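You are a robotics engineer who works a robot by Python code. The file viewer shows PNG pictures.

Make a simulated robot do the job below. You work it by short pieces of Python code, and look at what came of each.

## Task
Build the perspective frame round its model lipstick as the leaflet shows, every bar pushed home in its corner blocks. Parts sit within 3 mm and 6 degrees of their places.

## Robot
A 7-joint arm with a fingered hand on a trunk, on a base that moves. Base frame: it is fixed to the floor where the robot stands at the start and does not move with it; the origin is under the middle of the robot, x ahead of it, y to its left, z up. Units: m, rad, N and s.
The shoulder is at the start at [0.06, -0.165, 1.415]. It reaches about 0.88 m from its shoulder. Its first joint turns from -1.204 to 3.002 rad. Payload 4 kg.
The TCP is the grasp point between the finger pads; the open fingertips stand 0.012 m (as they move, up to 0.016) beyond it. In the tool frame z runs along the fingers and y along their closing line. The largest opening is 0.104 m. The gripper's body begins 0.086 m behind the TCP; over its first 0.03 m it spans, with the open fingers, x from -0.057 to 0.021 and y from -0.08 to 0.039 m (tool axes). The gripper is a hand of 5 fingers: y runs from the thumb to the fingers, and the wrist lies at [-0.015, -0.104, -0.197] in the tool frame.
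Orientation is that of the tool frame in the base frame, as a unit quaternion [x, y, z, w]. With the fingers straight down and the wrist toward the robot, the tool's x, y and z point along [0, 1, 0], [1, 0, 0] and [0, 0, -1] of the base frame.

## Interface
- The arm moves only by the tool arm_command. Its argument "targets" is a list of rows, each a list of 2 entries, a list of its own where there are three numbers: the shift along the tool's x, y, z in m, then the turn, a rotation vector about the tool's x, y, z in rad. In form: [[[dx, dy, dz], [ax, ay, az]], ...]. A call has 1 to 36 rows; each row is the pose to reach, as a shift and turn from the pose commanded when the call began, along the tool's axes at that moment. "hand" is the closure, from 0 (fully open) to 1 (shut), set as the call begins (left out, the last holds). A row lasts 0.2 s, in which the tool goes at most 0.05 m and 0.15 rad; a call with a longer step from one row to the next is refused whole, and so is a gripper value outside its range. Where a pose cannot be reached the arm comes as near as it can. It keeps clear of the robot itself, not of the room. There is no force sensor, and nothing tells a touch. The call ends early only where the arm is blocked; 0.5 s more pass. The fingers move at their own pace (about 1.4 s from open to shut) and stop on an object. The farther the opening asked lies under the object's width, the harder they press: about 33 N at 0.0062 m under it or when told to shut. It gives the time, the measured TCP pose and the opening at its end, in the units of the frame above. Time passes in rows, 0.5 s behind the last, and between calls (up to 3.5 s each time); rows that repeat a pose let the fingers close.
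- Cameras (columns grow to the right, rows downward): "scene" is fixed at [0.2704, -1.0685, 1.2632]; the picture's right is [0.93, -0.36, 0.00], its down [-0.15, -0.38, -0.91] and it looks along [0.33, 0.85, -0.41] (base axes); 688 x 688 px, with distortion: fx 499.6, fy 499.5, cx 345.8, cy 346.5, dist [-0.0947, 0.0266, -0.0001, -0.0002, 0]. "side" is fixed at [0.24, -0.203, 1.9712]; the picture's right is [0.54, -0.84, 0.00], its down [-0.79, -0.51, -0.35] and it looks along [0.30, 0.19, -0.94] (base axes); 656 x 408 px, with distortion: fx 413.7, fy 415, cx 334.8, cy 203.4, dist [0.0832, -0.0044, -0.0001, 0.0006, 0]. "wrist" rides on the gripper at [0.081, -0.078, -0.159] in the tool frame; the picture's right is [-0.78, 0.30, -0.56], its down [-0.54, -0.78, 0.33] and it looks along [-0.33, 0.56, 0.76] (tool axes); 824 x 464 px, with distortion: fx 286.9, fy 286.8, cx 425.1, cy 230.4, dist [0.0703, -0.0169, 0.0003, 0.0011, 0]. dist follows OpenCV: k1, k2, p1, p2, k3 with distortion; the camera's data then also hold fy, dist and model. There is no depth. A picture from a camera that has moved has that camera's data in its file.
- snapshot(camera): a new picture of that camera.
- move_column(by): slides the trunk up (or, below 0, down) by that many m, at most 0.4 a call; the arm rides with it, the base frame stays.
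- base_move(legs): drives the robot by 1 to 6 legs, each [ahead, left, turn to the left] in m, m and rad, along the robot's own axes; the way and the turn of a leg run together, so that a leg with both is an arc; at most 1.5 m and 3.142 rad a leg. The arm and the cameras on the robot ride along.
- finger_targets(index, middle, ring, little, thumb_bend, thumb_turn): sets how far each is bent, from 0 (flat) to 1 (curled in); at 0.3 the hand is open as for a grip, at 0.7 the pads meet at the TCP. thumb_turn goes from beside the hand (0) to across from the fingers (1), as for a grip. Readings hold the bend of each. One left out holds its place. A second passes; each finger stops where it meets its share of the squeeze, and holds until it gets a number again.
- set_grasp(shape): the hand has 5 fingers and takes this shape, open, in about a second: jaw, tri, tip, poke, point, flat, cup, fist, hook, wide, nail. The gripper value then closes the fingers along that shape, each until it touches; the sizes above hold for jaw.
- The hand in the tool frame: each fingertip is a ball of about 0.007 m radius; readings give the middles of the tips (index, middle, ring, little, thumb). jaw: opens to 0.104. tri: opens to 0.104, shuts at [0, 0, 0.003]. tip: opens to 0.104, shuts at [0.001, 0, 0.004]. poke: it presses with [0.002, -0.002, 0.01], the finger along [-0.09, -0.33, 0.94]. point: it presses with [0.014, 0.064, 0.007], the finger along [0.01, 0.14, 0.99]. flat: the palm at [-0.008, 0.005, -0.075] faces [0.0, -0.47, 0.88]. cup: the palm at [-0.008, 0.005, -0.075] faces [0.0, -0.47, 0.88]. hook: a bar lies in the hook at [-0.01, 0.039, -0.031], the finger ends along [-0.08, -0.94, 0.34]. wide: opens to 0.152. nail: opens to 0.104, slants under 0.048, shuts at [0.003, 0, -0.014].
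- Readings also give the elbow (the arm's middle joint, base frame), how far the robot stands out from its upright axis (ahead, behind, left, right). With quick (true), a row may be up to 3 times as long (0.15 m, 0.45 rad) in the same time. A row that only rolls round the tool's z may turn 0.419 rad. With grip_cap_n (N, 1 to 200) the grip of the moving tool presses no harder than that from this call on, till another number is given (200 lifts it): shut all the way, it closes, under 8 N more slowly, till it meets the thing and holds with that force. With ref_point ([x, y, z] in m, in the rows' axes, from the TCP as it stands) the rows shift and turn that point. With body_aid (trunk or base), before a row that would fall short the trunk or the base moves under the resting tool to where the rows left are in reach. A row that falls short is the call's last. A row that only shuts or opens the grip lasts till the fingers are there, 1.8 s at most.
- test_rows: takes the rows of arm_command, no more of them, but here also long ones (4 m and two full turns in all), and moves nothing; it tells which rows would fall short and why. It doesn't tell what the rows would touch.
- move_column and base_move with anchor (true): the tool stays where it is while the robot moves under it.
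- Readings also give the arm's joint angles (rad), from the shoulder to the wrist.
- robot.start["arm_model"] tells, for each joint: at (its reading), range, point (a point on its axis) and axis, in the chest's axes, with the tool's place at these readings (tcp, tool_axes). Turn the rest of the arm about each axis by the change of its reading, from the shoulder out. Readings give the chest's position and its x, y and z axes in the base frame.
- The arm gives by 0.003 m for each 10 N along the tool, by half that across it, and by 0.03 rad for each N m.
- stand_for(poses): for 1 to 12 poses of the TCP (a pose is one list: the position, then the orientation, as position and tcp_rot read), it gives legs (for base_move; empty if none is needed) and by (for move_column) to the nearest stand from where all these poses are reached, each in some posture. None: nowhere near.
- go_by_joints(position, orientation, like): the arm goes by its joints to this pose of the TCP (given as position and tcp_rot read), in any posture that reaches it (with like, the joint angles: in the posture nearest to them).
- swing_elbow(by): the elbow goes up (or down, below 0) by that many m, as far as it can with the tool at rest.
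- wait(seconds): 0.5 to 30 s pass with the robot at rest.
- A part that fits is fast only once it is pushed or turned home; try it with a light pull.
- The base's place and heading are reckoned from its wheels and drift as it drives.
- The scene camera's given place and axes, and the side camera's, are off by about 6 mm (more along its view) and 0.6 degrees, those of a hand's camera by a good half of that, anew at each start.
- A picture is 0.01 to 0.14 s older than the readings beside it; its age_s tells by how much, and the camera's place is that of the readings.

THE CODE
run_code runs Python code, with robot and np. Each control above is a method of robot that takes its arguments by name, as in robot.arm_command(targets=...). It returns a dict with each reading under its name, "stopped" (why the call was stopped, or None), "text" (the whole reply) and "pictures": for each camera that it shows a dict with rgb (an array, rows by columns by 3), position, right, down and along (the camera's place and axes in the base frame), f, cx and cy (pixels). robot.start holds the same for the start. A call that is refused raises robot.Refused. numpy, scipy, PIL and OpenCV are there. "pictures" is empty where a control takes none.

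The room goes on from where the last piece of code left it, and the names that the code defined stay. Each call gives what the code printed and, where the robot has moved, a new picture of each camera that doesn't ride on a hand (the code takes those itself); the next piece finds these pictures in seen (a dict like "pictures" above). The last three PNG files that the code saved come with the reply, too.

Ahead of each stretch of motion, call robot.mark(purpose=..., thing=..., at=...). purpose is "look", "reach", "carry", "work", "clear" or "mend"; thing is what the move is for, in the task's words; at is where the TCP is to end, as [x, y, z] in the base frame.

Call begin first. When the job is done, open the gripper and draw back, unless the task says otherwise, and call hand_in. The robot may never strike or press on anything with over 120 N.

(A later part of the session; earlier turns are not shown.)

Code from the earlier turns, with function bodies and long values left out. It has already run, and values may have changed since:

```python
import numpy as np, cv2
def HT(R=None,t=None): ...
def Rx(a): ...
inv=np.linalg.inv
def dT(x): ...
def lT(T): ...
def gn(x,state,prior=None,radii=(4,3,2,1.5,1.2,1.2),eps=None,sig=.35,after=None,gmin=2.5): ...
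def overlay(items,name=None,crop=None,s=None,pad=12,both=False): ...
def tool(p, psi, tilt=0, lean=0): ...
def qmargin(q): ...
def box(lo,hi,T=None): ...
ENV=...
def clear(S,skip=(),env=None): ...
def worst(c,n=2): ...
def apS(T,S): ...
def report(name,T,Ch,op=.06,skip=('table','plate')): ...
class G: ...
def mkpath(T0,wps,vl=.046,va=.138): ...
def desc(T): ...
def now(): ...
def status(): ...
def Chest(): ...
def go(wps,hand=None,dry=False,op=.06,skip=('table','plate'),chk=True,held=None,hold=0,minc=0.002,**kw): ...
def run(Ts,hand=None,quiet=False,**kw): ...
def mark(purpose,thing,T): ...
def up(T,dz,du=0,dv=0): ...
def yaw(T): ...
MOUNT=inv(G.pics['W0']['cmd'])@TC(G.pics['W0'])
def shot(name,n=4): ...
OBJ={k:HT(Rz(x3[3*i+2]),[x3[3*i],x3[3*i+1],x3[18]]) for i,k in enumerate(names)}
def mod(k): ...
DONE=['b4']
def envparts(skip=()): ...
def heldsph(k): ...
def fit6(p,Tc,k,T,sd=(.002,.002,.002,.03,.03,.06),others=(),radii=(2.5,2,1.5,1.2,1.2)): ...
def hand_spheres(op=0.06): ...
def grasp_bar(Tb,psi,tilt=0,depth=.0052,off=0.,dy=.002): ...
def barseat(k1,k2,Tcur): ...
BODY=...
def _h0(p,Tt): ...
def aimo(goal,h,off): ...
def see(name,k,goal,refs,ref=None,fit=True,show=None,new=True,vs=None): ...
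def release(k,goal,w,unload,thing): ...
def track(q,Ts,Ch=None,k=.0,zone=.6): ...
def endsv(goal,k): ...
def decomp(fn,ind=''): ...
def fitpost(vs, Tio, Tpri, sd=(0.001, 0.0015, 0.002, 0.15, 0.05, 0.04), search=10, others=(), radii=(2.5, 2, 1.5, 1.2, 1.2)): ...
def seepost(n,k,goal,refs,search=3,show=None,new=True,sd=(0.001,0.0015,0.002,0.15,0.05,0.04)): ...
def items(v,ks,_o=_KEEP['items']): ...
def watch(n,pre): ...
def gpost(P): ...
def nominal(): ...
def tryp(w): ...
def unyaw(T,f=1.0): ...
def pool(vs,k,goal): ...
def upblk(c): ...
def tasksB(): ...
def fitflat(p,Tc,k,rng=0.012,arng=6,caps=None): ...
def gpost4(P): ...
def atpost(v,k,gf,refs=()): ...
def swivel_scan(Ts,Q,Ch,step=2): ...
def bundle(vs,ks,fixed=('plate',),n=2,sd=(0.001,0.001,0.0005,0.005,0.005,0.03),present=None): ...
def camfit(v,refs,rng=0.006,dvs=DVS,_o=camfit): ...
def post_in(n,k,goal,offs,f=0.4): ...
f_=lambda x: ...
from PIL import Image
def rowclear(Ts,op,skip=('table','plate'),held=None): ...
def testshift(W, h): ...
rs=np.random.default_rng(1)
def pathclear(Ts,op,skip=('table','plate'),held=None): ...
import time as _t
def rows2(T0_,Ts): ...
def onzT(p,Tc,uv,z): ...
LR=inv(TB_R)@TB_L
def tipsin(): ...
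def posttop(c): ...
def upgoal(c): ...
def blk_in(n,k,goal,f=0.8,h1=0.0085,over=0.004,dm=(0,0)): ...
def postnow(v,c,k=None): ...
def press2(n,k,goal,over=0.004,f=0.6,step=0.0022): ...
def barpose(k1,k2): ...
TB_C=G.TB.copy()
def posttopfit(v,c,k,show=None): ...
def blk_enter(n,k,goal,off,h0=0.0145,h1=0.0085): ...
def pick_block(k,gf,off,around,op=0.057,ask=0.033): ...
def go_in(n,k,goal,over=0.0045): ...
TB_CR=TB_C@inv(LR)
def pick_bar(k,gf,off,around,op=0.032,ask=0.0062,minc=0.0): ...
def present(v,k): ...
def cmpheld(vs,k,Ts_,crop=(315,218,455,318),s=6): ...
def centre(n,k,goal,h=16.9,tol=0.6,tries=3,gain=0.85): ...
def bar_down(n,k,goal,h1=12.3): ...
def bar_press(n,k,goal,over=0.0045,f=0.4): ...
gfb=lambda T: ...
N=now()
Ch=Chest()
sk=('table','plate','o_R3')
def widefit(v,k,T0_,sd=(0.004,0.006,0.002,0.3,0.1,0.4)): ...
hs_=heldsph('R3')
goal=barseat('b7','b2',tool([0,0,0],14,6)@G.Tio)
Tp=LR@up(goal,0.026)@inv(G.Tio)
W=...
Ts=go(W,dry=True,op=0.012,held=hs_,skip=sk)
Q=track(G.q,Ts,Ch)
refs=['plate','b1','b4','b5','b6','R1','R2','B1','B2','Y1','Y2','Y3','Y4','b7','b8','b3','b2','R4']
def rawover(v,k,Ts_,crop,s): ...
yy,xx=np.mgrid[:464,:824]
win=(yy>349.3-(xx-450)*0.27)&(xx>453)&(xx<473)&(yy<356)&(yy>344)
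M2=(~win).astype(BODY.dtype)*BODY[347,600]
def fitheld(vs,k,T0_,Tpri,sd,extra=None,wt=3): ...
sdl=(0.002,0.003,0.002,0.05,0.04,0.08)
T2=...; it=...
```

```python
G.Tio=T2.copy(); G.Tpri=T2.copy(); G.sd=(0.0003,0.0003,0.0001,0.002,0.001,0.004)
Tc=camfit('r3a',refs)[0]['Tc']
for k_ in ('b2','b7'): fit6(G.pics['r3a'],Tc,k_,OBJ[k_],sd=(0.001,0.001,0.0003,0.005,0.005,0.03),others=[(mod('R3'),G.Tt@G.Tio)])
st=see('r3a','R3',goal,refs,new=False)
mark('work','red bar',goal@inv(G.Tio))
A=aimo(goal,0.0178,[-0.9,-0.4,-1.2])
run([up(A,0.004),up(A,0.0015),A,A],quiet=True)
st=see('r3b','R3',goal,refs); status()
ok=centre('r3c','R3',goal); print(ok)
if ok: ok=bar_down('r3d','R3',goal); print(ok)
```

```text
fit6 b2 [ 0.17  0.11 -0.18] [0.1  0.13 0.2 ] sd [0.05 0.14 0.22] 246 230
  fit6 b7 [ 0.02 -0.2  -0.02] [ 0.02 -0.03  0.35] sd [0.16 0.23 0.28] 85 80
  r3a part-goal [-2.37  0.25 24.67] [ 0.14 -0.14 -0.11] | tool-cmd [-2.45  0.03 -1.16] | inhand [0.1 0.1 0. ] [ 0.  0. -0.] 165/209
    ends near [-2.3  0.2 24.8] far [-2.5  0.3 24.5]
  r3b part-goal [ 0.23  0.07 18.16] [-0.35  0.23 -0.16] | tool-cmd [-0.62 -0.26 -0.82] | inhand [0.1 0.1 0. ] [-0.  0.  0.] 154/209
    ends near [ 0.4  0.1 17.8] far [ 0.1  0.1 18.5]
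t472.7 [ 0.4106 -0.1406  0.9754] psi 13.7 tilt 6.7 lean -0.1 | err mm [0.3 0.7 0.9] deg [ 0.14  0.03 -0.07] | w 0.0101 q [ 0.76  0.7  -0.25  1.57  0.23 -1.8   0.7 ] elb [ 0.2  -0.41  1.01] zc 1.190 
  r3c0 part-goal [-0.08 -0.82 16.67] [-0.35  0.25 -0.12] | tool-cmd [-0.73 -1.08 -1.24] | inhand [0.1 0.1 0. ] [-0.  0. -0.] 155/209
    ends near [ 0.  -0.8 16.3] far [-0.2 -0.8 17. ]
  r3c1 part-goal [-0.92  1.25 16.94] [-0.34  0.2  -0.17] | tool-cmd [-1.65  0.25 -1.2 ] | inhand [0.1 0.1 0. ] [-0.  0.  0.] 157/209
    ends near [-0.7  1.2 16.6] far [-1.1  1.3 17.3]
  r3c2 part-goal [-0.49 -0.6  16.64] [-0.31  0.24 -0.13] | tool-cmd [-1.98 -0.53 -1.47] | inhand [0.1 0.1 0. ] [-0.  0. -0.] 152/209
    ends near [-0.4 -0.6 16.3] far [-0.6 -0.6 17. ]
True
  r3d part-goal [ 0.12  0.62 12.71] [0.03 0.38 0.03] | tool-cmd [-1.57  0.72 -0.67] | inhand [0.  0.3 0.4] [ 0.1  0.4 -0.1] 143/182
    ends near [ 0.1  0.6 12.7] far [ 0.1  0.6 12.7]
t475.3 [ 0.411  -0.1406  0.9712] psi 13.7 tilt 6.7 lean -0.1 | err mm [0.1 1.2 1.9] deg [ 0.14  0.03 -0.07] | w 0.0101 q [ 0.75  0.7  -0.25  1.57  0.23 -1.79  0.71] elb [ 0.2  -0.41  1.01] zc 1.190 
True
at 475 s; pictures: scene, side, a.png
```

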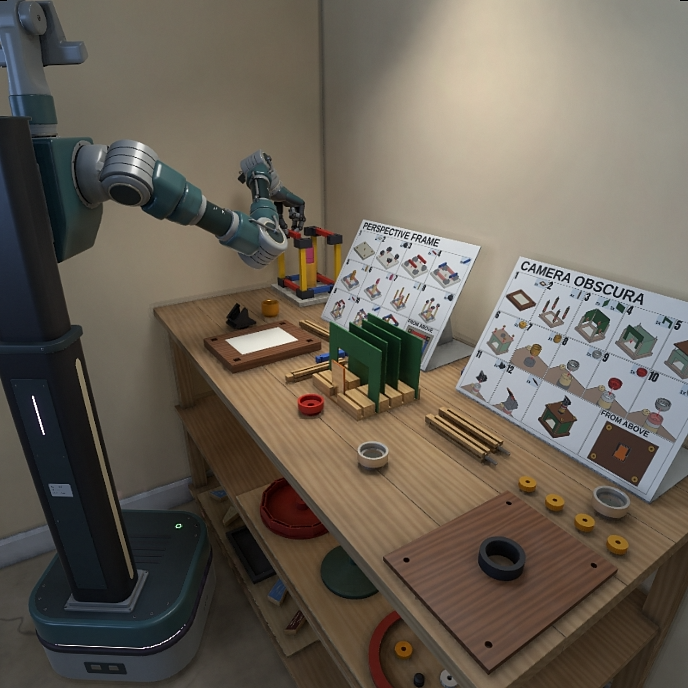

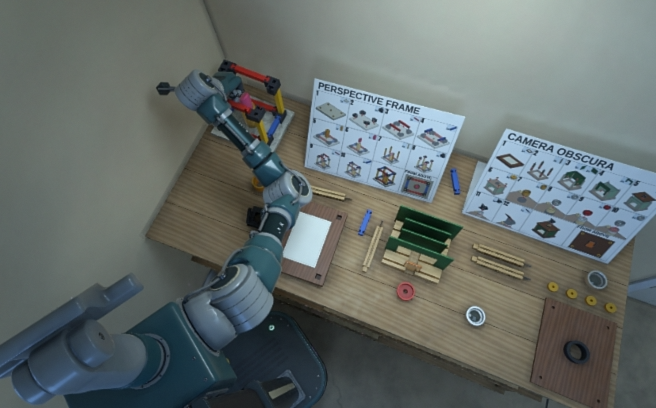

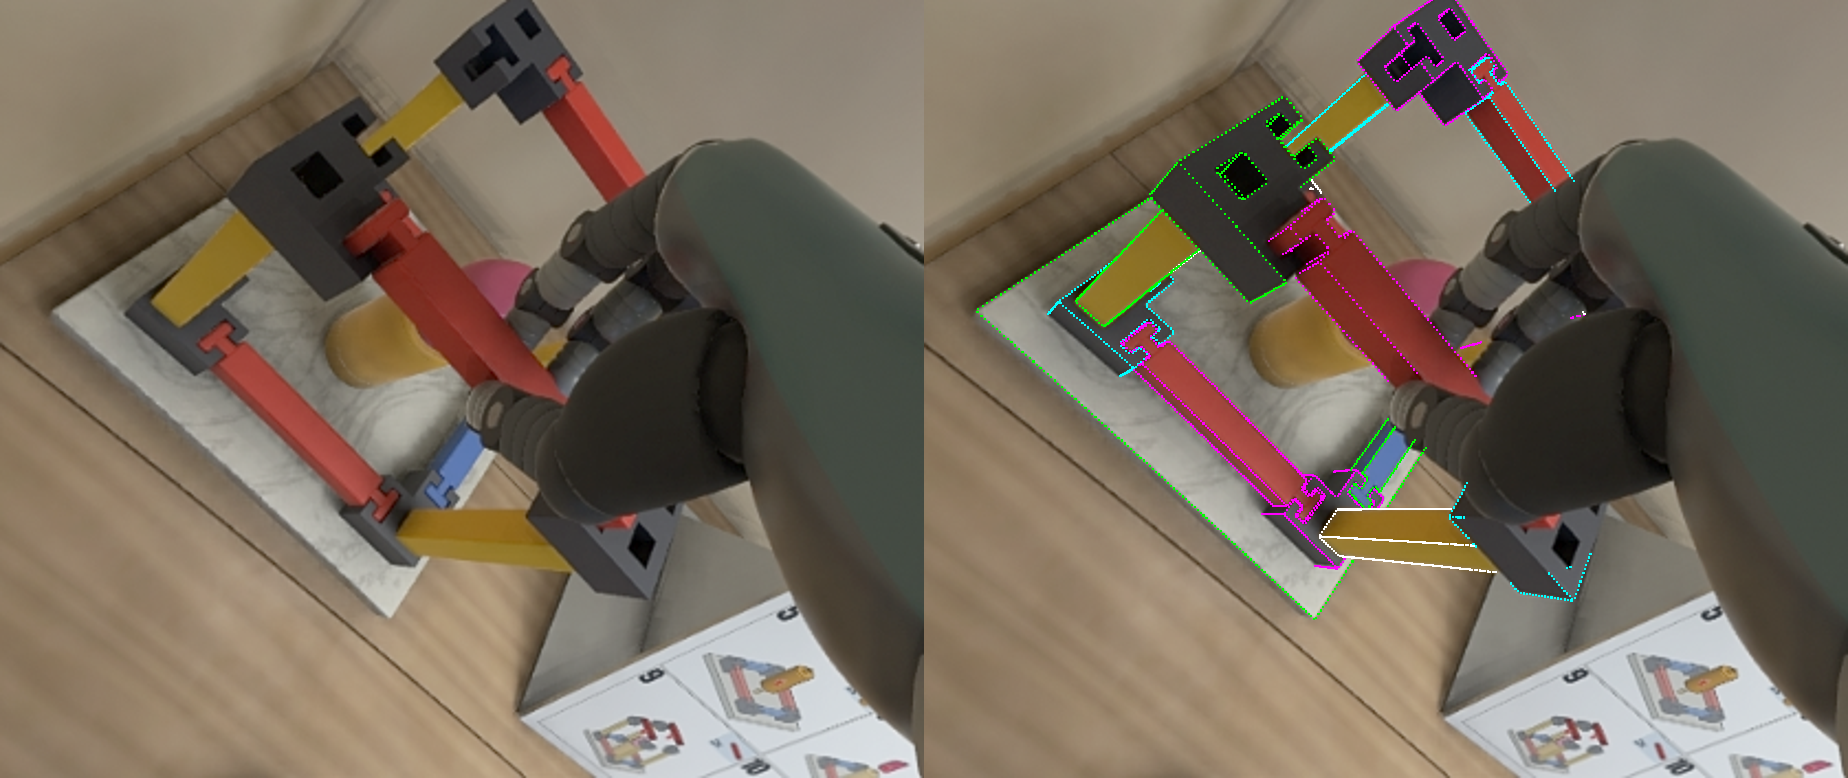

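```python
bar_press('r3p','R3',goal)
E=endsv(goal,'R3')
if E[:,2].max()<0.6:
    release('R3',up(goal,-0.0003),0.036,0.0037,'red bar'); status()
    p=shot('r3rel')
    st=camfit('r3rel',refs); Tc=st[0]['Tc']
    T,its=fit6(p,Tc,'R3',OBJ['R3'],others=[(mod(j),OBJ[j]) for j in DONE if j!='R3'])
    Image.fromarray(p['rgb'][130:430,230:560]).resize((1100,1000),Image.LANCZOS).save('b.png')
```

```text
r3p part-goal [ 0.59 -0.57 -1.19] [-0.37  0.02 -0.53] | tool-cmd [-1.44  0.09  2.73] | inhand [-0.3  0.5  0.5] [ 0.3 -0.   0.2] 128/144
    ends near [ 1.1 -0.6 -1.6] far [ 0.  -0.6 -0.8]
t476.9 [ 0.4113 -0.1423  0.9564] psi 13.7 tilt 6.5 lean -0.2 | err mm [ 0.4 -0.3  4.3] deg [ 0.39 -0.04 -0.  ] | w 0.0100 q [ 0.71  0.7  -0.24  1.57  0.22 -1.75  0.72] elb [ 0.19 -0.42  1.  ] zc 1.190 
t478.0 [ 0.4113 -0.144   0.9556] psi 13.6 tilt 6.7 lean 0.2 | err mm [ 0.5 -2.  -0.2] deg [ 0.06  0.28 -0.09] | w 0.0328 q [ 0.71  0.7  -0.24  1.57  0.22 -1.76  0.72] elb [ 0.19 -0.42  1.  ] zc 1.190 
  fit6 R3 [ 0.36 -0.05 -0.4 ] [-0.05 -0.18 -0.33] sd [0.1  0.46 0.7 ] 164 148
at 478 s; pictures: scene, side, a.png, b.png
```

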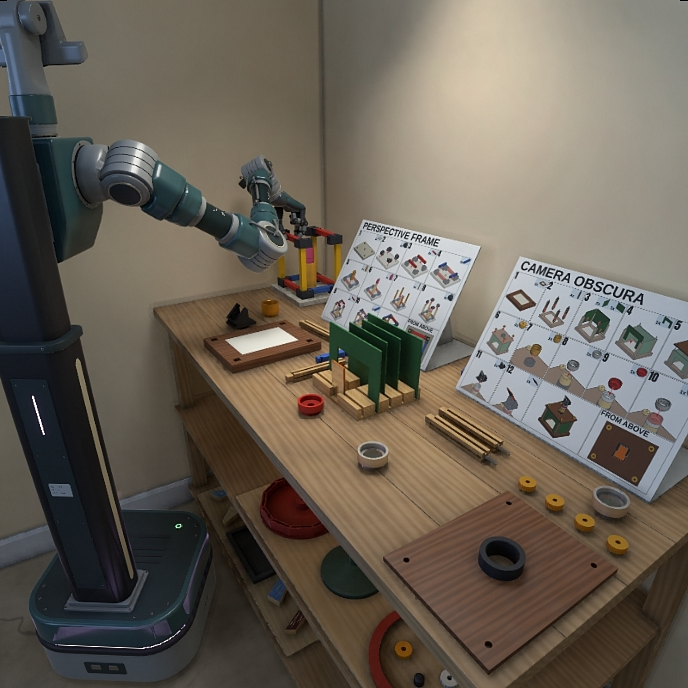

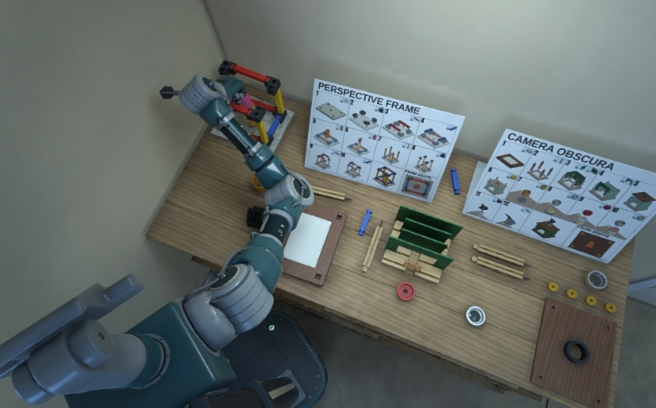

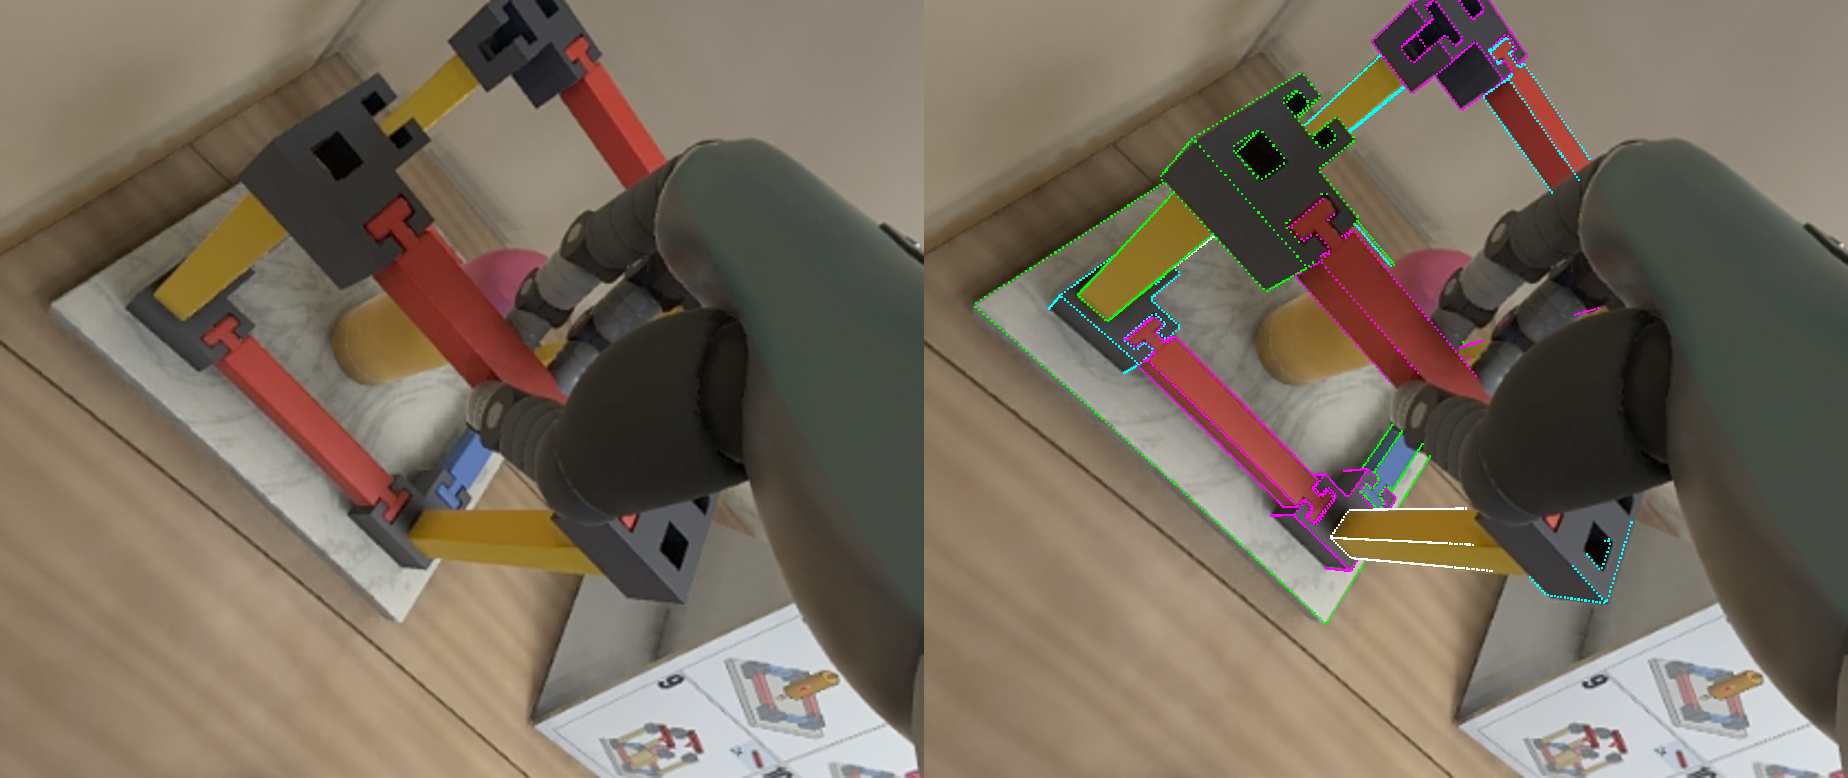

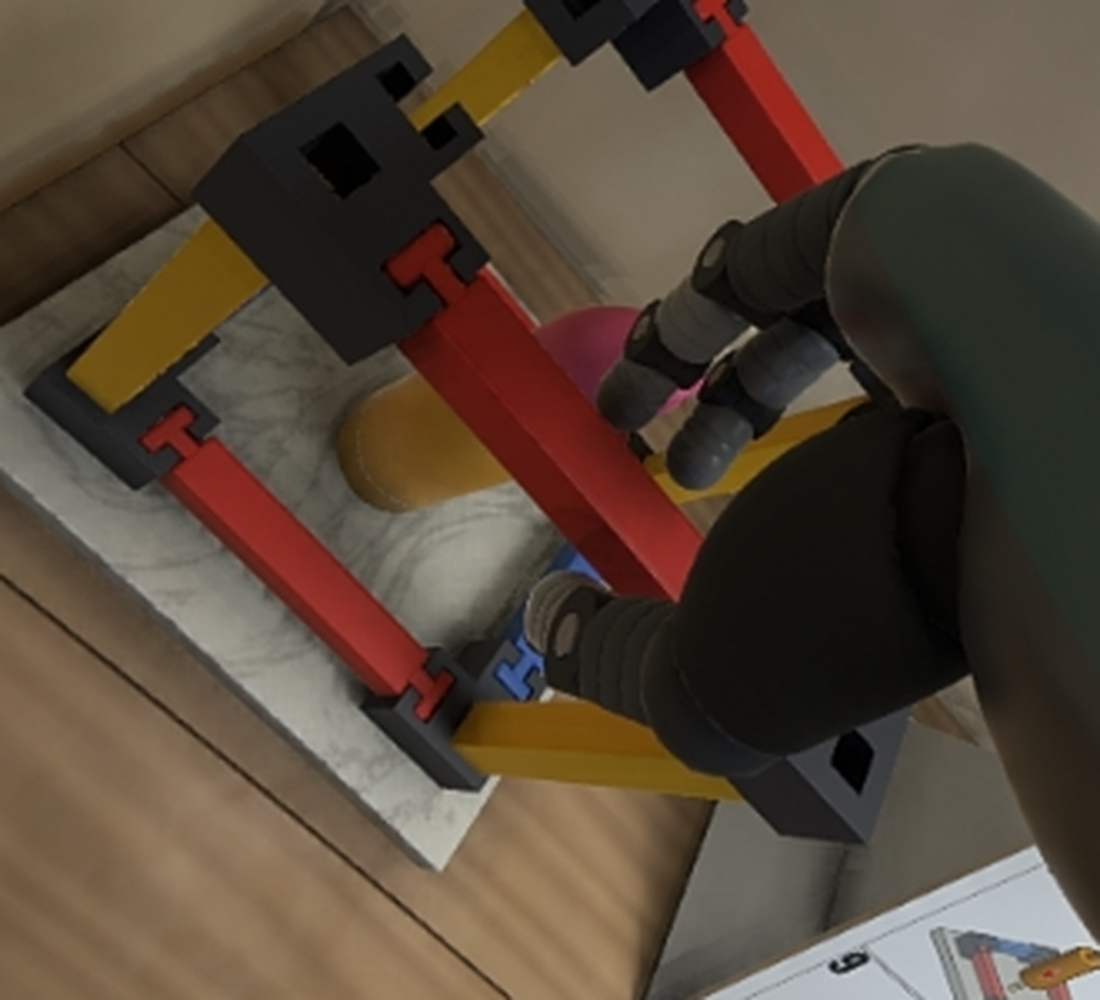

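```python
envparts(skip=('tip','case'))
G.TB=TB_CR; Ch=Chest()
for k_ in ('leaf1','leaf2','leaf1base','wood','mirror','wpost4'):
    T,h=ENV[k_]; print(k_,np.round(T[:3,3],3),np.round(h,3),np.round(T[:3,:3].T,2).tolist())
print(np.round(OBJ['B4'][:3,3],4),yaw(OBJ['B4']),np.round(OBJ['B3'][:3,3],4))
for psi in (88,-90):
    for tl in (-10,0,10):
        report('B3 %d %d'%(psi,tl),grasp_bar(OBJ['B3'],psi,tl,depth=0.0056),Ch,0.028,skip=('table','plate','o_B3'))
res=[]
hs=hand_spheres(0.025)
for psi in (-65,115):
  for tl in range(-30,31,5):
    for ln in range(-30,31,10):
      for of in (-0.02,-0.01,0,0.01,0.02):
        T=grasp_bar(OBJ['B4'],psi,tl,depth=0.0056,off=of)
        c=HT(None,[0,-0.002,0.0037]); T=T@c@HT(Rx(ln))@inv(c)
        H=clear(apS(T,hs),('plate','o_B4','table'))
        res.append((min(H.values()),psi,tl,ln,of,worst(H,2)))
res.sort(key=lambda r:-r[0])
for r in res[:8]: print(np.round(r[0],4),r[1:])
print()
for r in [r for r in res if abs(r[2])<=10][:8]: print(np.round(r[0],4),r[1:])
im=seen['side']['rgb']; Image.fromarray(im[130:260,400:530]).resize((910,910),Image.LANCZOS).save('a.png')
im=seen['scene']['rgb']; Image.fromarray(im[270:420,390:540]).resize((900,900),Image.LANCZOS).save('b.png')
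```

```text
leaf1 [ 0.475 -0.564  0.891] [0.21  0.15  0.003] [[0.07, -1.0, 0.0], [0.5, 0.04, 0.87], [-0.87, -0.06, 0.5]]
leaf2 [ 0.485 -1.087  0.892] [0.21  0.151 0.003] [[0.0, -1.0, 0.0], [0.5, 0.0, 0.87], [-0.87, -0.0, 0.5]]
leaf1base [ 0.485 -0.566  0.762] [0.095 0.214 0.002] [[1.0, 0.0, 0.0], [0.0, 1.0, 0.0], [0.0, 0.0, 1.0]]
wood [ 0.143 -0.478  0.77 ] [0.123 0.097 0.011] [[1.0, 0.0, 0.0], [0.0, 1.0, 0.0], [0.0, 0.0, 1.0]]
mirror [ 0.19  -0.78   0.795] [0.01  0.02  0.035] [[1.0, 0.0, 0.0], [0.0, 1.0, 0.0], [0.0, 0.0, 1.0]]
wpost4 [ 0.321 -0.462  0.769] [0.016 0.085 0.01 ] [[1.0, 0.0, 0.0], [0.0, 1.0, 0.0], [0.0, 0.0, 1.0]]
[ 0.5042 -0.8289  0.7754] 24.993304951478564 [ 0.2742 -0.6086  0.7754]
B3 88 -10 D0.529 [('green', -0.012), ('wood', -0.004)]  | q6+1 sw -120..120 best -40 [-0.7  0.6  1.1  1.4 -1.6  1.7  1.7] c0.02 | q6-1 sw -110..120 best -40 [-0.7  0.6  1.1  1.4  1.5 -1.7 -1.4] c0.02
B3 88 0 D0.500 [('green', -0.008), ('wood', -0.006)]  | q6+1 sw -120..120 best -40 [-0.7  0.5  1.1  1.5 -1.6  1.5  1.7] c0.02 | q6-1 sw -110..-20 best -40 [-0.7  0.5  1.1  1.5  1.5 -1.5 -1.5] c0.02
B3 88 10 D0.474 [('wood', -0.008), ('green', -0.007)]  | q6+1 sw -120..120 best -30 [-0.6  0.4  1.2  1.7 -1.8  1.5  1.6] c0.02 | q6-1 sw -110..-10 best -30 [-0.6  0.4  1.2  1.7  1.4 -1.5 -1.6] c0.02
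B3 -90 -10 D0.390 [('wpost3', -0.004), ('wood', 0.003)]  | q6+1 sw -120..120 best 20 [ 0.  -0.   1.2  2.   2.5  1.7 -1.8] c0.04 | q6-1 sw -70..120 best 20 [ 0.  -0.   1.2  2.  -0.7 -1.7  1.3] c0.04
B3 -90 0 D0.415 [('wpost3', -0.004), ('wood', 0.005)]  | q6+1 sw -120..120 best 40 [ 0.4 -0.   1.4  1.9  2.2  1.6 -2.2] c0.04 | q6-1 sw -110..120 best 40 [ 0.4 -0.   1.4  1.9 -0.9 -1.6  1. ] c0.04
B3 -90 10 D0.446 [('wpost3', -0.005), ('wood', 0.007)]  | q6+1 sw -120..120 best -120 [ 0.6  1.8 -1.5  1.8 -1.8  1.3 -0.5] c0.13 | q6-1 sw -120..120 best 50 [ 0.5  0.1  1.4  1.8 -1.2 -1.6  0.8] c0.05
0.0062 (-65, -5, 20, 0.02, [('leaf1', 0.006), ('leaf2', 0.007)])
0.0052 (115, -10, 20, 0, [('leaf1', 0.005), ('leaf1base', 0.006)])
0.0044 (-65, 0, 20, 0.01, [('leaf2', 0.004), ('leaf1', 0.009)])
0.0043 (-65, 0, 20, 0.02, [('wallB', 0.004), ('leaf1', 0.005)])
0.0026 (115, -15, 20, -0.01, [('leaf1', 0.003), ('leaf1base', 0.007)])
0.0021 (-65, 5, 20, 0, [('leaf2', 0.002), ('wallB', 0.006)])
0.0019 (115, -5, 20, 0.01, [('leaf1base', 0.002), ('leaf2', 0.003)])
0.0017 (115, -10, 20, 0.01, [('leaf1base', 0.002), ('wallB', 0.006)])

0.0062 (-65, -5, 20, 0.02, [('leaf1', 0.006), ('leaf2', 0.007)])
0.0052 (115, -10, 20, 0, [('leaf1', 0.005), ('leaf1base', 0.006)])
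0.0044 (-65, 0, 20, 0.01, [('leaf2', 0.004), ('leaf1', 0.009)])
0.0043 (-65, 0, 20, 0.02, [('wallB', 0.004), ('leaf1', 0.005)])
0.0021 (-65, 5, 20, 0, [('leaf2', 0.002), ('wallB', 0.006)])
0.0019 (115, -5, 20, 0.01, [('leaf1base', 0.002), ('leaf2', 0.003)])
0.0017 (115, -10, 20, 0.01, [('leaf1base', 0.002), ('wallB', 0.006)])
-0.0001 (-65, 10, 20, -0.01, [('wallB', -0.0), ('leaf2', 0.0)])
at 478 s; pictures: a.png, b.png
```

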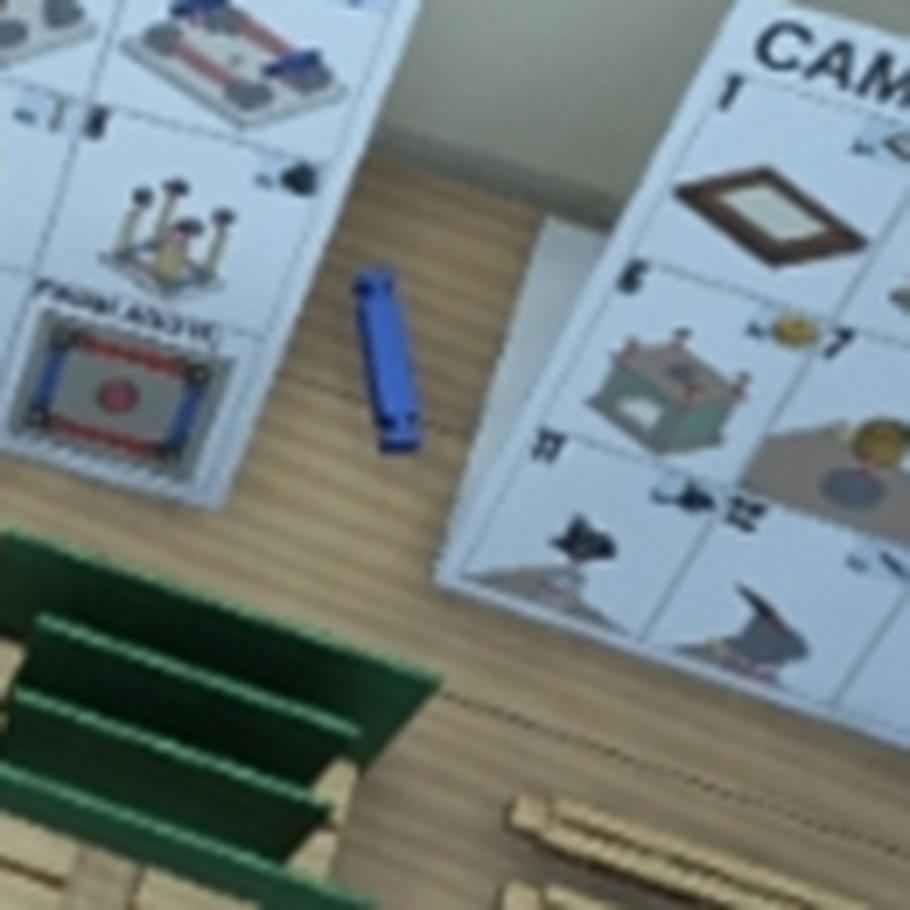

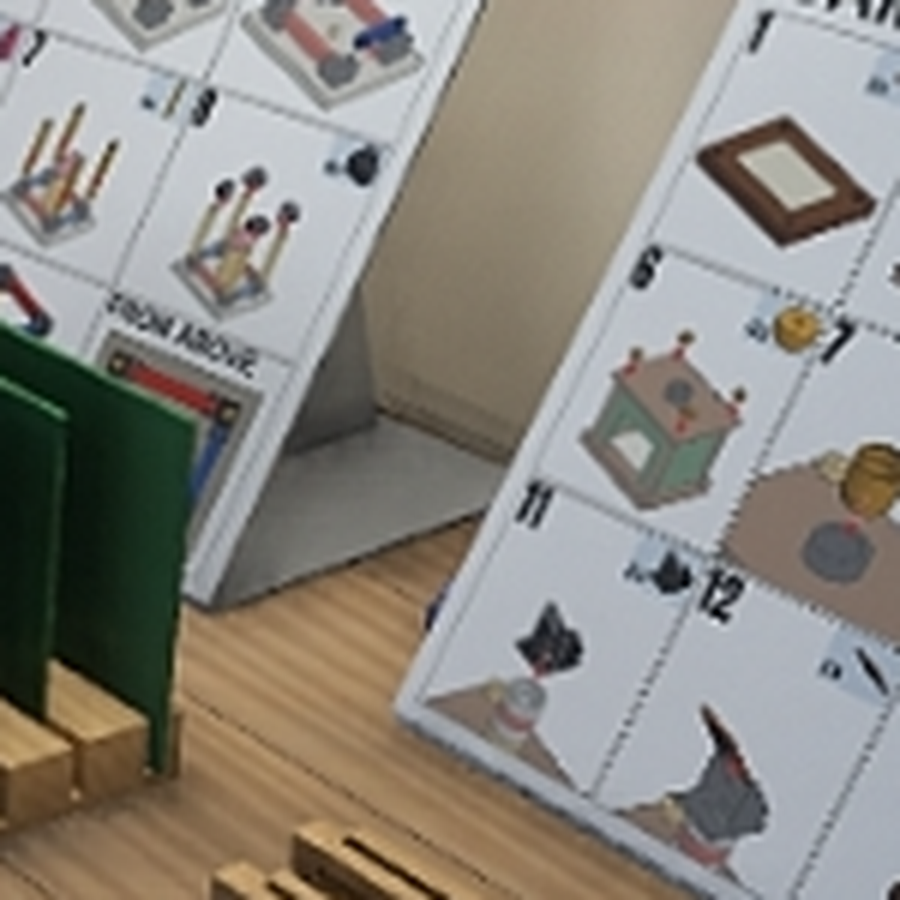

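```python
G.TB=TB_C; Ch=Chest()
gl=barseat('b2','b8',np.eye(4)); gr=barseat('b7','b3',np.eye(4))
for tl in (6,10): report('left %d'%tl,grasp_bar(gl,88,tl),Ch,0.034)
for tl in (-10,-5,0): report('right %d'%tl,grasp_bar(gr,88,tl),Ch,0.034); report('right- %d'%tl,grasp_bar(gr,-92,tl),Ch,0.034)
# the middle of the bench: halfway between the two local maps
Mh=dT(0.6*lT(inv(LR))); TB_CM=TB_C@Mh; LM=inv(TB_CM)@TB_C
G.TB=TB_CM; N=now(); Ch=Chest()
gfb=lambda T: grasp_bar(T,-90,9,depth=0.0064)
Tg=gfb(OBJ['B3']); print(desc(Tg)); Hh=up(Tg,0.055)
W=[(up(N,0.04,0,0),0.016,0.6),(tool([.37,-.30,.995],-12,6),0.08,1),(tool([.30,-.52,.90],-65,9),0.08,1),(up(Tg,0.08,0.004,0.012),0.03,1),(Hh,0,0.5)]
Ts=go(W,dry=True,op=0.036,skip=('table','plate','o_R3'))
rowclear(Ts,0.036)
Q=track(G.q,Ts,Ch); swivel_scan(Ts[::2],Q[::2],Ch)
```

```text
left 6 D0.625 [('o_b8', 0.019), ('o_b2y', 0.019)]  | q6+1 sw -120..120 best -20 [ 1.1  0.6 -0.2  0.8 -2.2  1.4  2.3] c0.10 | q6-1 sw -120..120 best -40 [ 1.2  0.8 -0.6  0.8  1.2 -1.2 -0.8] c0.10
left 10 D0.613 [('o_b8', 0.019), ('o_b2y', 0.019)]  | q6+1 sw -120..120 best -30 [ 1.   0.7 -0.4  0.9 -2.1  1.3  2.4] c0.11 | q6-1 sw -120..120 best -50 [ 1.2  0.8 -0.8  0.9  1.3 -1.1 -0.7] c0.11
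right -10 D0.614 [('o_b3', 0.01), ('o_R4', 0.012)]  | q6+1 sw -100..120 best -80 [ 1.4  1.2 -1.5  0.9 -1.   1.2  2.2] c0.05 | q6-1 sw -100..120 best -70 [ 1.3  1.2 -1.2  0.9  2.  -1.3 -0.9] c0.05
right- -10 D0.615 [('o_b7', 0.012), ('o_b7y', 0.012)]  | q6+1 sw -120..120 best 80 [ 1.4 -0.   1.3  0.9  1.2  1.6 -1.3] c0.07 | q6-1 sw -120..120 best 80 [ 1.4 -0.   1.3  0.9 -1.9 -1.6  1.8] c0.07
right -5 D0.598 [('o_b3', 0.014), ('o_b3y', 0.015)]  | q6+1 sw -120..120 best -80 [ 1.4  1.3 -1.5  1.  -1.   1.1  2.2] c0.07 | q6-1 sw -100..120 best -70 [ 1.2  1.2 -1.1  1.   1.9 -1.2 -0.9] c0.07
right- -5 D0.629 [('o_b7', 0.015), ('o_b7y', 0.016)]  | q6+1 sw -120..120 best 110 [ 1.6  0.1  1.8  0.8  0.7  1.5 -1.2] c0.07 | q6-1 sw -120..120 best 100 [ 1.5  0.1  1.6  0.8 -2.2 -1.6  1.9] c0.07
right 0 D0.581 [('o_b3', 0.019), ('o_b3y', 0.019)]  | q6+1 sw -120..120 best -50 [ 0.8  1.1 -0.4  1.1 -1.6  1.3  2.4] c0.08 | q6-1 sw -110..120 best -70 [ 1.1  1.3 -1.   1.1  1.9 -1.1 -0.8] c0.08
right- 0 D0.643 [('o_b7', 0.019), ('o_b3y', 0.019)]  | q6+1 sw -120..120 best 110 [ 1.6  0.2  1.8  0.6  0.8  1.7 -1.3] c0.07 | q6-1 sw -120..120 best 110 [ 1.6  0.2  1.8  0.6 -2.4 -1.7  1.9] c0.07
[ 0.2748 -0.6106  0.7726] psi -90.5 tilt 9.0 lean -0.0
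  rows 18 hand [('o_b7', 0.025), ('o_b7y', 0.025), ('green', 0.028)] arm [('wallL', 0.12)] marg 0.06 D 0.37..0.496 q2max 1.96 q6max -1.24 qend [ 0.2  1.9 -1.2  1.9  1.5 -1.2  2.7]
  test: every row is in reach
fingertips at the last pose, as now bent (base frame): [[0.639, -0.066, 0.822], [0.62, -0.067, 0.826], [0.612, -0.039, 0.891], [0.601, -0.039, 0.898], [0.624, -0.019, 0.824]]
    1 [ 0.4045 -0.1427  0.9696] psi 14.1 tilt 6.8 lean -0.1 [('o_R3', 0.004)]
   [ 0.4  -0.14  0.97] pred [ 0.2  -0.42  1.01] worst 0.087 holder [ 0.1  -0.3   0.96]
   [ 0.38 -0.27  0.99] pred [ 0.23 -0.55  1.09] worst 0.175 green [ 0.23 -0.55  1.09]
   [ 0.34 -0.41  0.95] pred [ 0.2  -0.64  1.23] worst 0.196 green [ 0.2  -0.65  1.17]
   [ 0.3  -0.53  0.89] pred [ 0.18 -0.65  1.3 ] worst 0.19 green [ 0.14 -0.71  1.15]
   [ 0.28 -0.61  0.84] pred [ 0.18 -0.65  1.29] worst 0.163 leaf1 [ 0.18 -0.64  1.3 ]
at 478 s; pictures: scene, side
```

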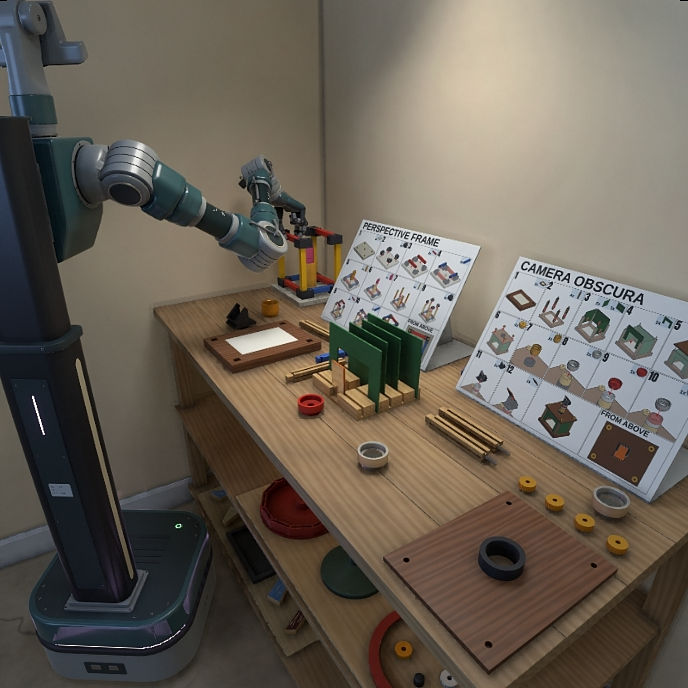

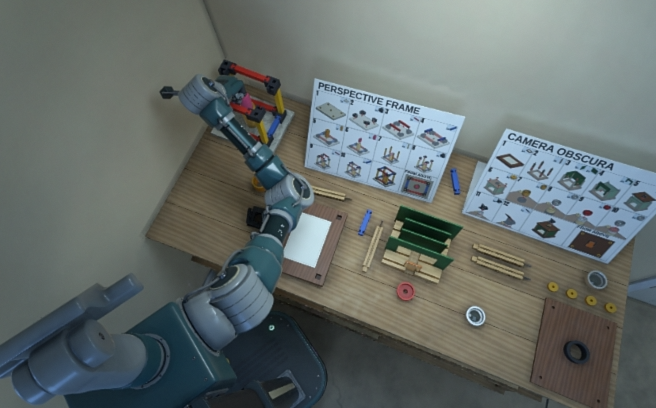

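```python
res=[]; t0_=_t.time()
for it in range(250):
    b=[rs.uniform(.30,.37),rs.uniform(-.30,-.20),rs.uniform(.96,.995),rs.uniform(-5,14),rs.uniform(-12,6)]
    a=[rs.uniform(.26,.32),rs.uniform(-.54,-.42),rs.uniform(.84,.90),rs.uniform(-50,5),rs.uniform(-15,9)]
    W=[(up(N,0.04,0,0),0.016,0.6),(tool(b[:3],b[3],b[4]),0.08,1),(tool(a[:3],a[3],a[4]),0.08,1),(up(Tg,0.066,0.003,0.008),0.02,1),(Hh,0,0.5)]
    Ts=mkpath(N,W)
    H=pathclear(Ts[2:],0.036,('table','plate'))
    if min(H.values())<0.018: continue
    Q=track(G.q,Ts,Ch)
    res.append((Q[:,1].max(),len(Ts),min(qmargin(q) for q in Q),b,a,W,Q[-1]))
    if _t.time()-t0_>30: break
res.sort(key=lambda r:r[0]-0.5*min(r[2],0.25)); print(it,len(res))
for r in res[:6]+res[-2:]: print('%.2f'%r[0],r[1],'%.2f'%r[2],*[np.round(x,2) for x in r[3:5]],np.round(r[6],1))
```

```text
249 114
1.02 24 0.02 [ 0.35 -0.28  0.99  8.35 -8.18] [ 0.28 -0.52  0.84 -0.06 -2.93] [-1.1  1.   0.8  1.9  0.9 -2.   2.4]
1.03 24 0.03 [  0.36  -0.29   0.98   9.98 -10.31] [  0.27  -0.54   0.89  -5.11 -13.74] [-1.1  1.   0.8  1.9  0.9 -2.   2.4]
1.03 23 0.03 [ 0.34 -0.26  0.98 10.38 -4.01] [  0.26  -0.52   0.85 -11.21  -7.97] [-1.1  1.   0.8  1.9  0.9 -2.   2.4]
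1.03 20 0.02 [ 0.34 -0.24  0.98  9.58 -9.75] [  0.3   -0.49   0.85 -35.31  -9.51] [-1.1  1.   0.8  1.9  0.9 -2.   2.4]
1.03 24 0.03 [ 0.36 -0.29  0.99  6.08 -1.2 ] [ 0.32 -0.54  0.86 -0.9   0.32] [-1.1  1.   0.8  1.9  0.9 -2.   2.4]
1.04 25 0.04 [ 0.36 -0.23  0.99  8.36 -2.67] [  0.28  -0.54   0.89   4.42 -14.53] [-1.1  1.   0.8  1.9  1.  -1.9  2.4]
2.04 22 0.06 [ 0.31 -0.21  0.99 -3.3   0.16] [ 0.28 -0.44  0.87 -1.47 -1.69] [ 0.2  1.9 -1.1  1.9  1.5 -1.2  2.7]
2.13 24 0.06 [ 0.32 -0.22  0.99 -3.53  2.91] [ 0.27 -0.52  0.88  0.3   5.69] [ 0.3  1.9 -1.2  1.9  1.5 -1.3  2.7]
at 478 s; pictures: none, as the robot has not moved
```

```python
GREEN=ENV.pop('green') if 'green' in ENV else GREEN
for i,(u_,hl) in enumerate([(0.2215,0.0925),(0.2525,0.068),(0.2847,0.068),(0.3165,0.0925)]):
    ENV['green%d'%i]=box((u_-0.004,-0.781-hl,G.zt),(u_+0.004,-0.781+hl,0.893))
G.TB=TB_CR
for of in (0,0.008,0.015):
  for tl in (8,12):
    for ln in (0,6):
        T=grasp_bar(OBJ['B3'],88,tl,depth=0.0064,off=of); c=HT(None,[0,-0.002,0.0037]); T=T@c@HT(Rx(ln))@inv(c)
        H=clear(apS(T,hand_spheres(0.026)),('plate','o_B3','table'))
        print(of,tl,ln,np.round(T[:2,3],3),worst(H,4))
report('B3',grasp_bar(OBJ['B3'],88,10,depth=0.0064,off=0.012),Chest(),0.026,skip=('table','plate','o_B3'))
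im=seen['side']['rgb']; Image.fromarray(im[180:300,310:470]).resize((1280,960),Image.LANCZOS).save('a.png')
print([v for v in G.pics][:200])
```

```text
0 8 0 [ 0.274 -0.607] [('wood', -0.008), ('wpost3', 0.006), ('green1', 0.01), ('green2', 0.01)]
0 8 6 [ 0.274 -0.606] [('wood', -0.008), ('wpost3', 0.008), ('green0', 0.021), ('green3', 0.024)]
0 12 0 [ 0.273 -0.607] [('wood', -0.009), ('green0', 0.004), ('wpost3', 0.006), ('green1', 0.008)]
0 12 6 [ 0.274 -0.606] [('wood', -0.008), ('wpost3', 0.008), ('green0', 0.014), ('green1', 0.025)]
0.008 8 0 [ 0.282 -0.607] [('wood', -0.0), ('wpost3', 0.006), ('green3', 0.008), ('green2', 0.009)]
0.008 8 6 [ 0.282 -0.606] [('wood', 0.0), ('wpost3', 0.008), ('green3', 0.019), ('wpost4', 0.022)]
0.008 12 0 [ 0.281 -0.607] [('wood', -0.001), ('wpost3', 0.006), ('green1', 0.009), ('green0', 0.01)]
0.008 12 6 [ 0.282 -0.606] [('wood', -0.001), ('wpost3', 0.008), ('green0', 0.019), ('wpost4', 0.023)]
0.015 8 0 [ 0.289 -0.607] [('green3', 0.002), ('wpost3', 0.006), ('wood', 0.007), ('green2', 0.008)]
0.015 8 6 [ 0.289 -0.606] [('wood', 0.007), ('wpost3', 0.008), ('green3', 0.014), ('wpost4', 0.019)]
0.015 12 0 [ 0.288 -0.607] [('wpost3', 0.006), ('wood', 0.006), ('green2', 0.009), ('green3', 0.01)]
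0.015 12 6 [ 0.289 -0.606] [('wood', 0.006), ('wpost3', 0.008), ('wpost4', 0.019), ('green3', 0.021)]
B3 D0.483 [('wood', 0.004), ('wpost3', 0.006)]  | q6+1 sw -120..120 best -30 [-0.6  0.4  1.2  1.6 -1.8  1.5  1.6] c0.02 | q6-1 sw -110..-10 best -30 [-0.6  0.4  1.2  1.6  1.4 -1.5 -1.6] c0.02
['W0', 'h1', 'g1', 'h2', 'h3', 'g2', 'g2c', 'p1h', 'p1', 'p2', 'p2b', 'p3', 'p4', 'p5', 'p6', 'p7', 'p8', 'p9', 'p10', 'p11', 'p12', 'g3', 'g3c', 'q0', 'q1', 'q2', 'q3', 'q4', 'q5', 'q6', 'q7', 'g4', 'g4c', 'r1', 'r2', 'r3', 'r4', 'r5', 'g5', 'g5c', 's1', 's2', 's3', 's4', 'h6', 'g6', 'g6c', 't1', 't2', 't3', 't4', 't5', 't50', 't51', 't6', 't7', 't8', 't9', 't10', 't11', 't12', 't13', 't15', 't16', 'h7', 'g7', 'g7c', 'u1', 'u2a0', 'u2b', 'u2c', 'h8', 'g8', 'g8c', 'v1', 'v2a0', 'v2b', 'v2c', 'h9', 'g9', 'g9c', 'w1', 'w2a0', 'w2b', 'w2c', 'x0', 'h10', 'g10', 'g10c', 'c1', 'c2', 'c3', 'c4', 'c5', 'h11', 'g11', 'g11c', 'd1', 'd2', 'd3', 'h12', 'g12', 'g12c', 'g13', 'g13c', 'e1', 'e2', 'ew0', 'ew1', 'ew2', 'ew3', 'ew4', 'ew5', 'ex0', 'ex1', 'ex2', 'ex3', 'ex4', 'ey0', 'ey1', 'ey2', 'ey3', 'ey4', 'ez0', 'ez1', 'ez2', 'ez3', 'e3', 'fa0', 'fb0', 'fb1', 'e4', 'e5', 'e6', 'e7', 'e8', 'h14', 'g14', 'g14c', 'f1', 'fc0', 'fd0', 'fd1', 'fd2', 'f2', 'f3', 'f4', 'f5', 'f6', 'k1', 'h15', 'g15', 'g16', 'g16c', 'g16d', 'j1', 'j2', 'j3a', 'j3b', 'y4rel', 'y3h', 'y3g', 'y3c', 'y3f', 'y3a', 'y3b', 'y3ia', 'y3ib', 'y3rel', 'b7h', 'b7g', 'b7c', 'b7f', 'b7a', 'b7b', 'b7ia', 'b7ib', 'b7rel', 'b8h', 'b8g', 'b8c', 'b8f', 'c0', 'b8a', 'b8b', 'b8i', 'b8ib', 'b8rel', 'b3h', 'b3g', 'b3c', 'b3f', 'b3a', 'b3b', 'b3i', 'b3j', 'b3k', 'b3l', 'b3ib', 'b3rel']
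at 478 s; pictures: a.png
```

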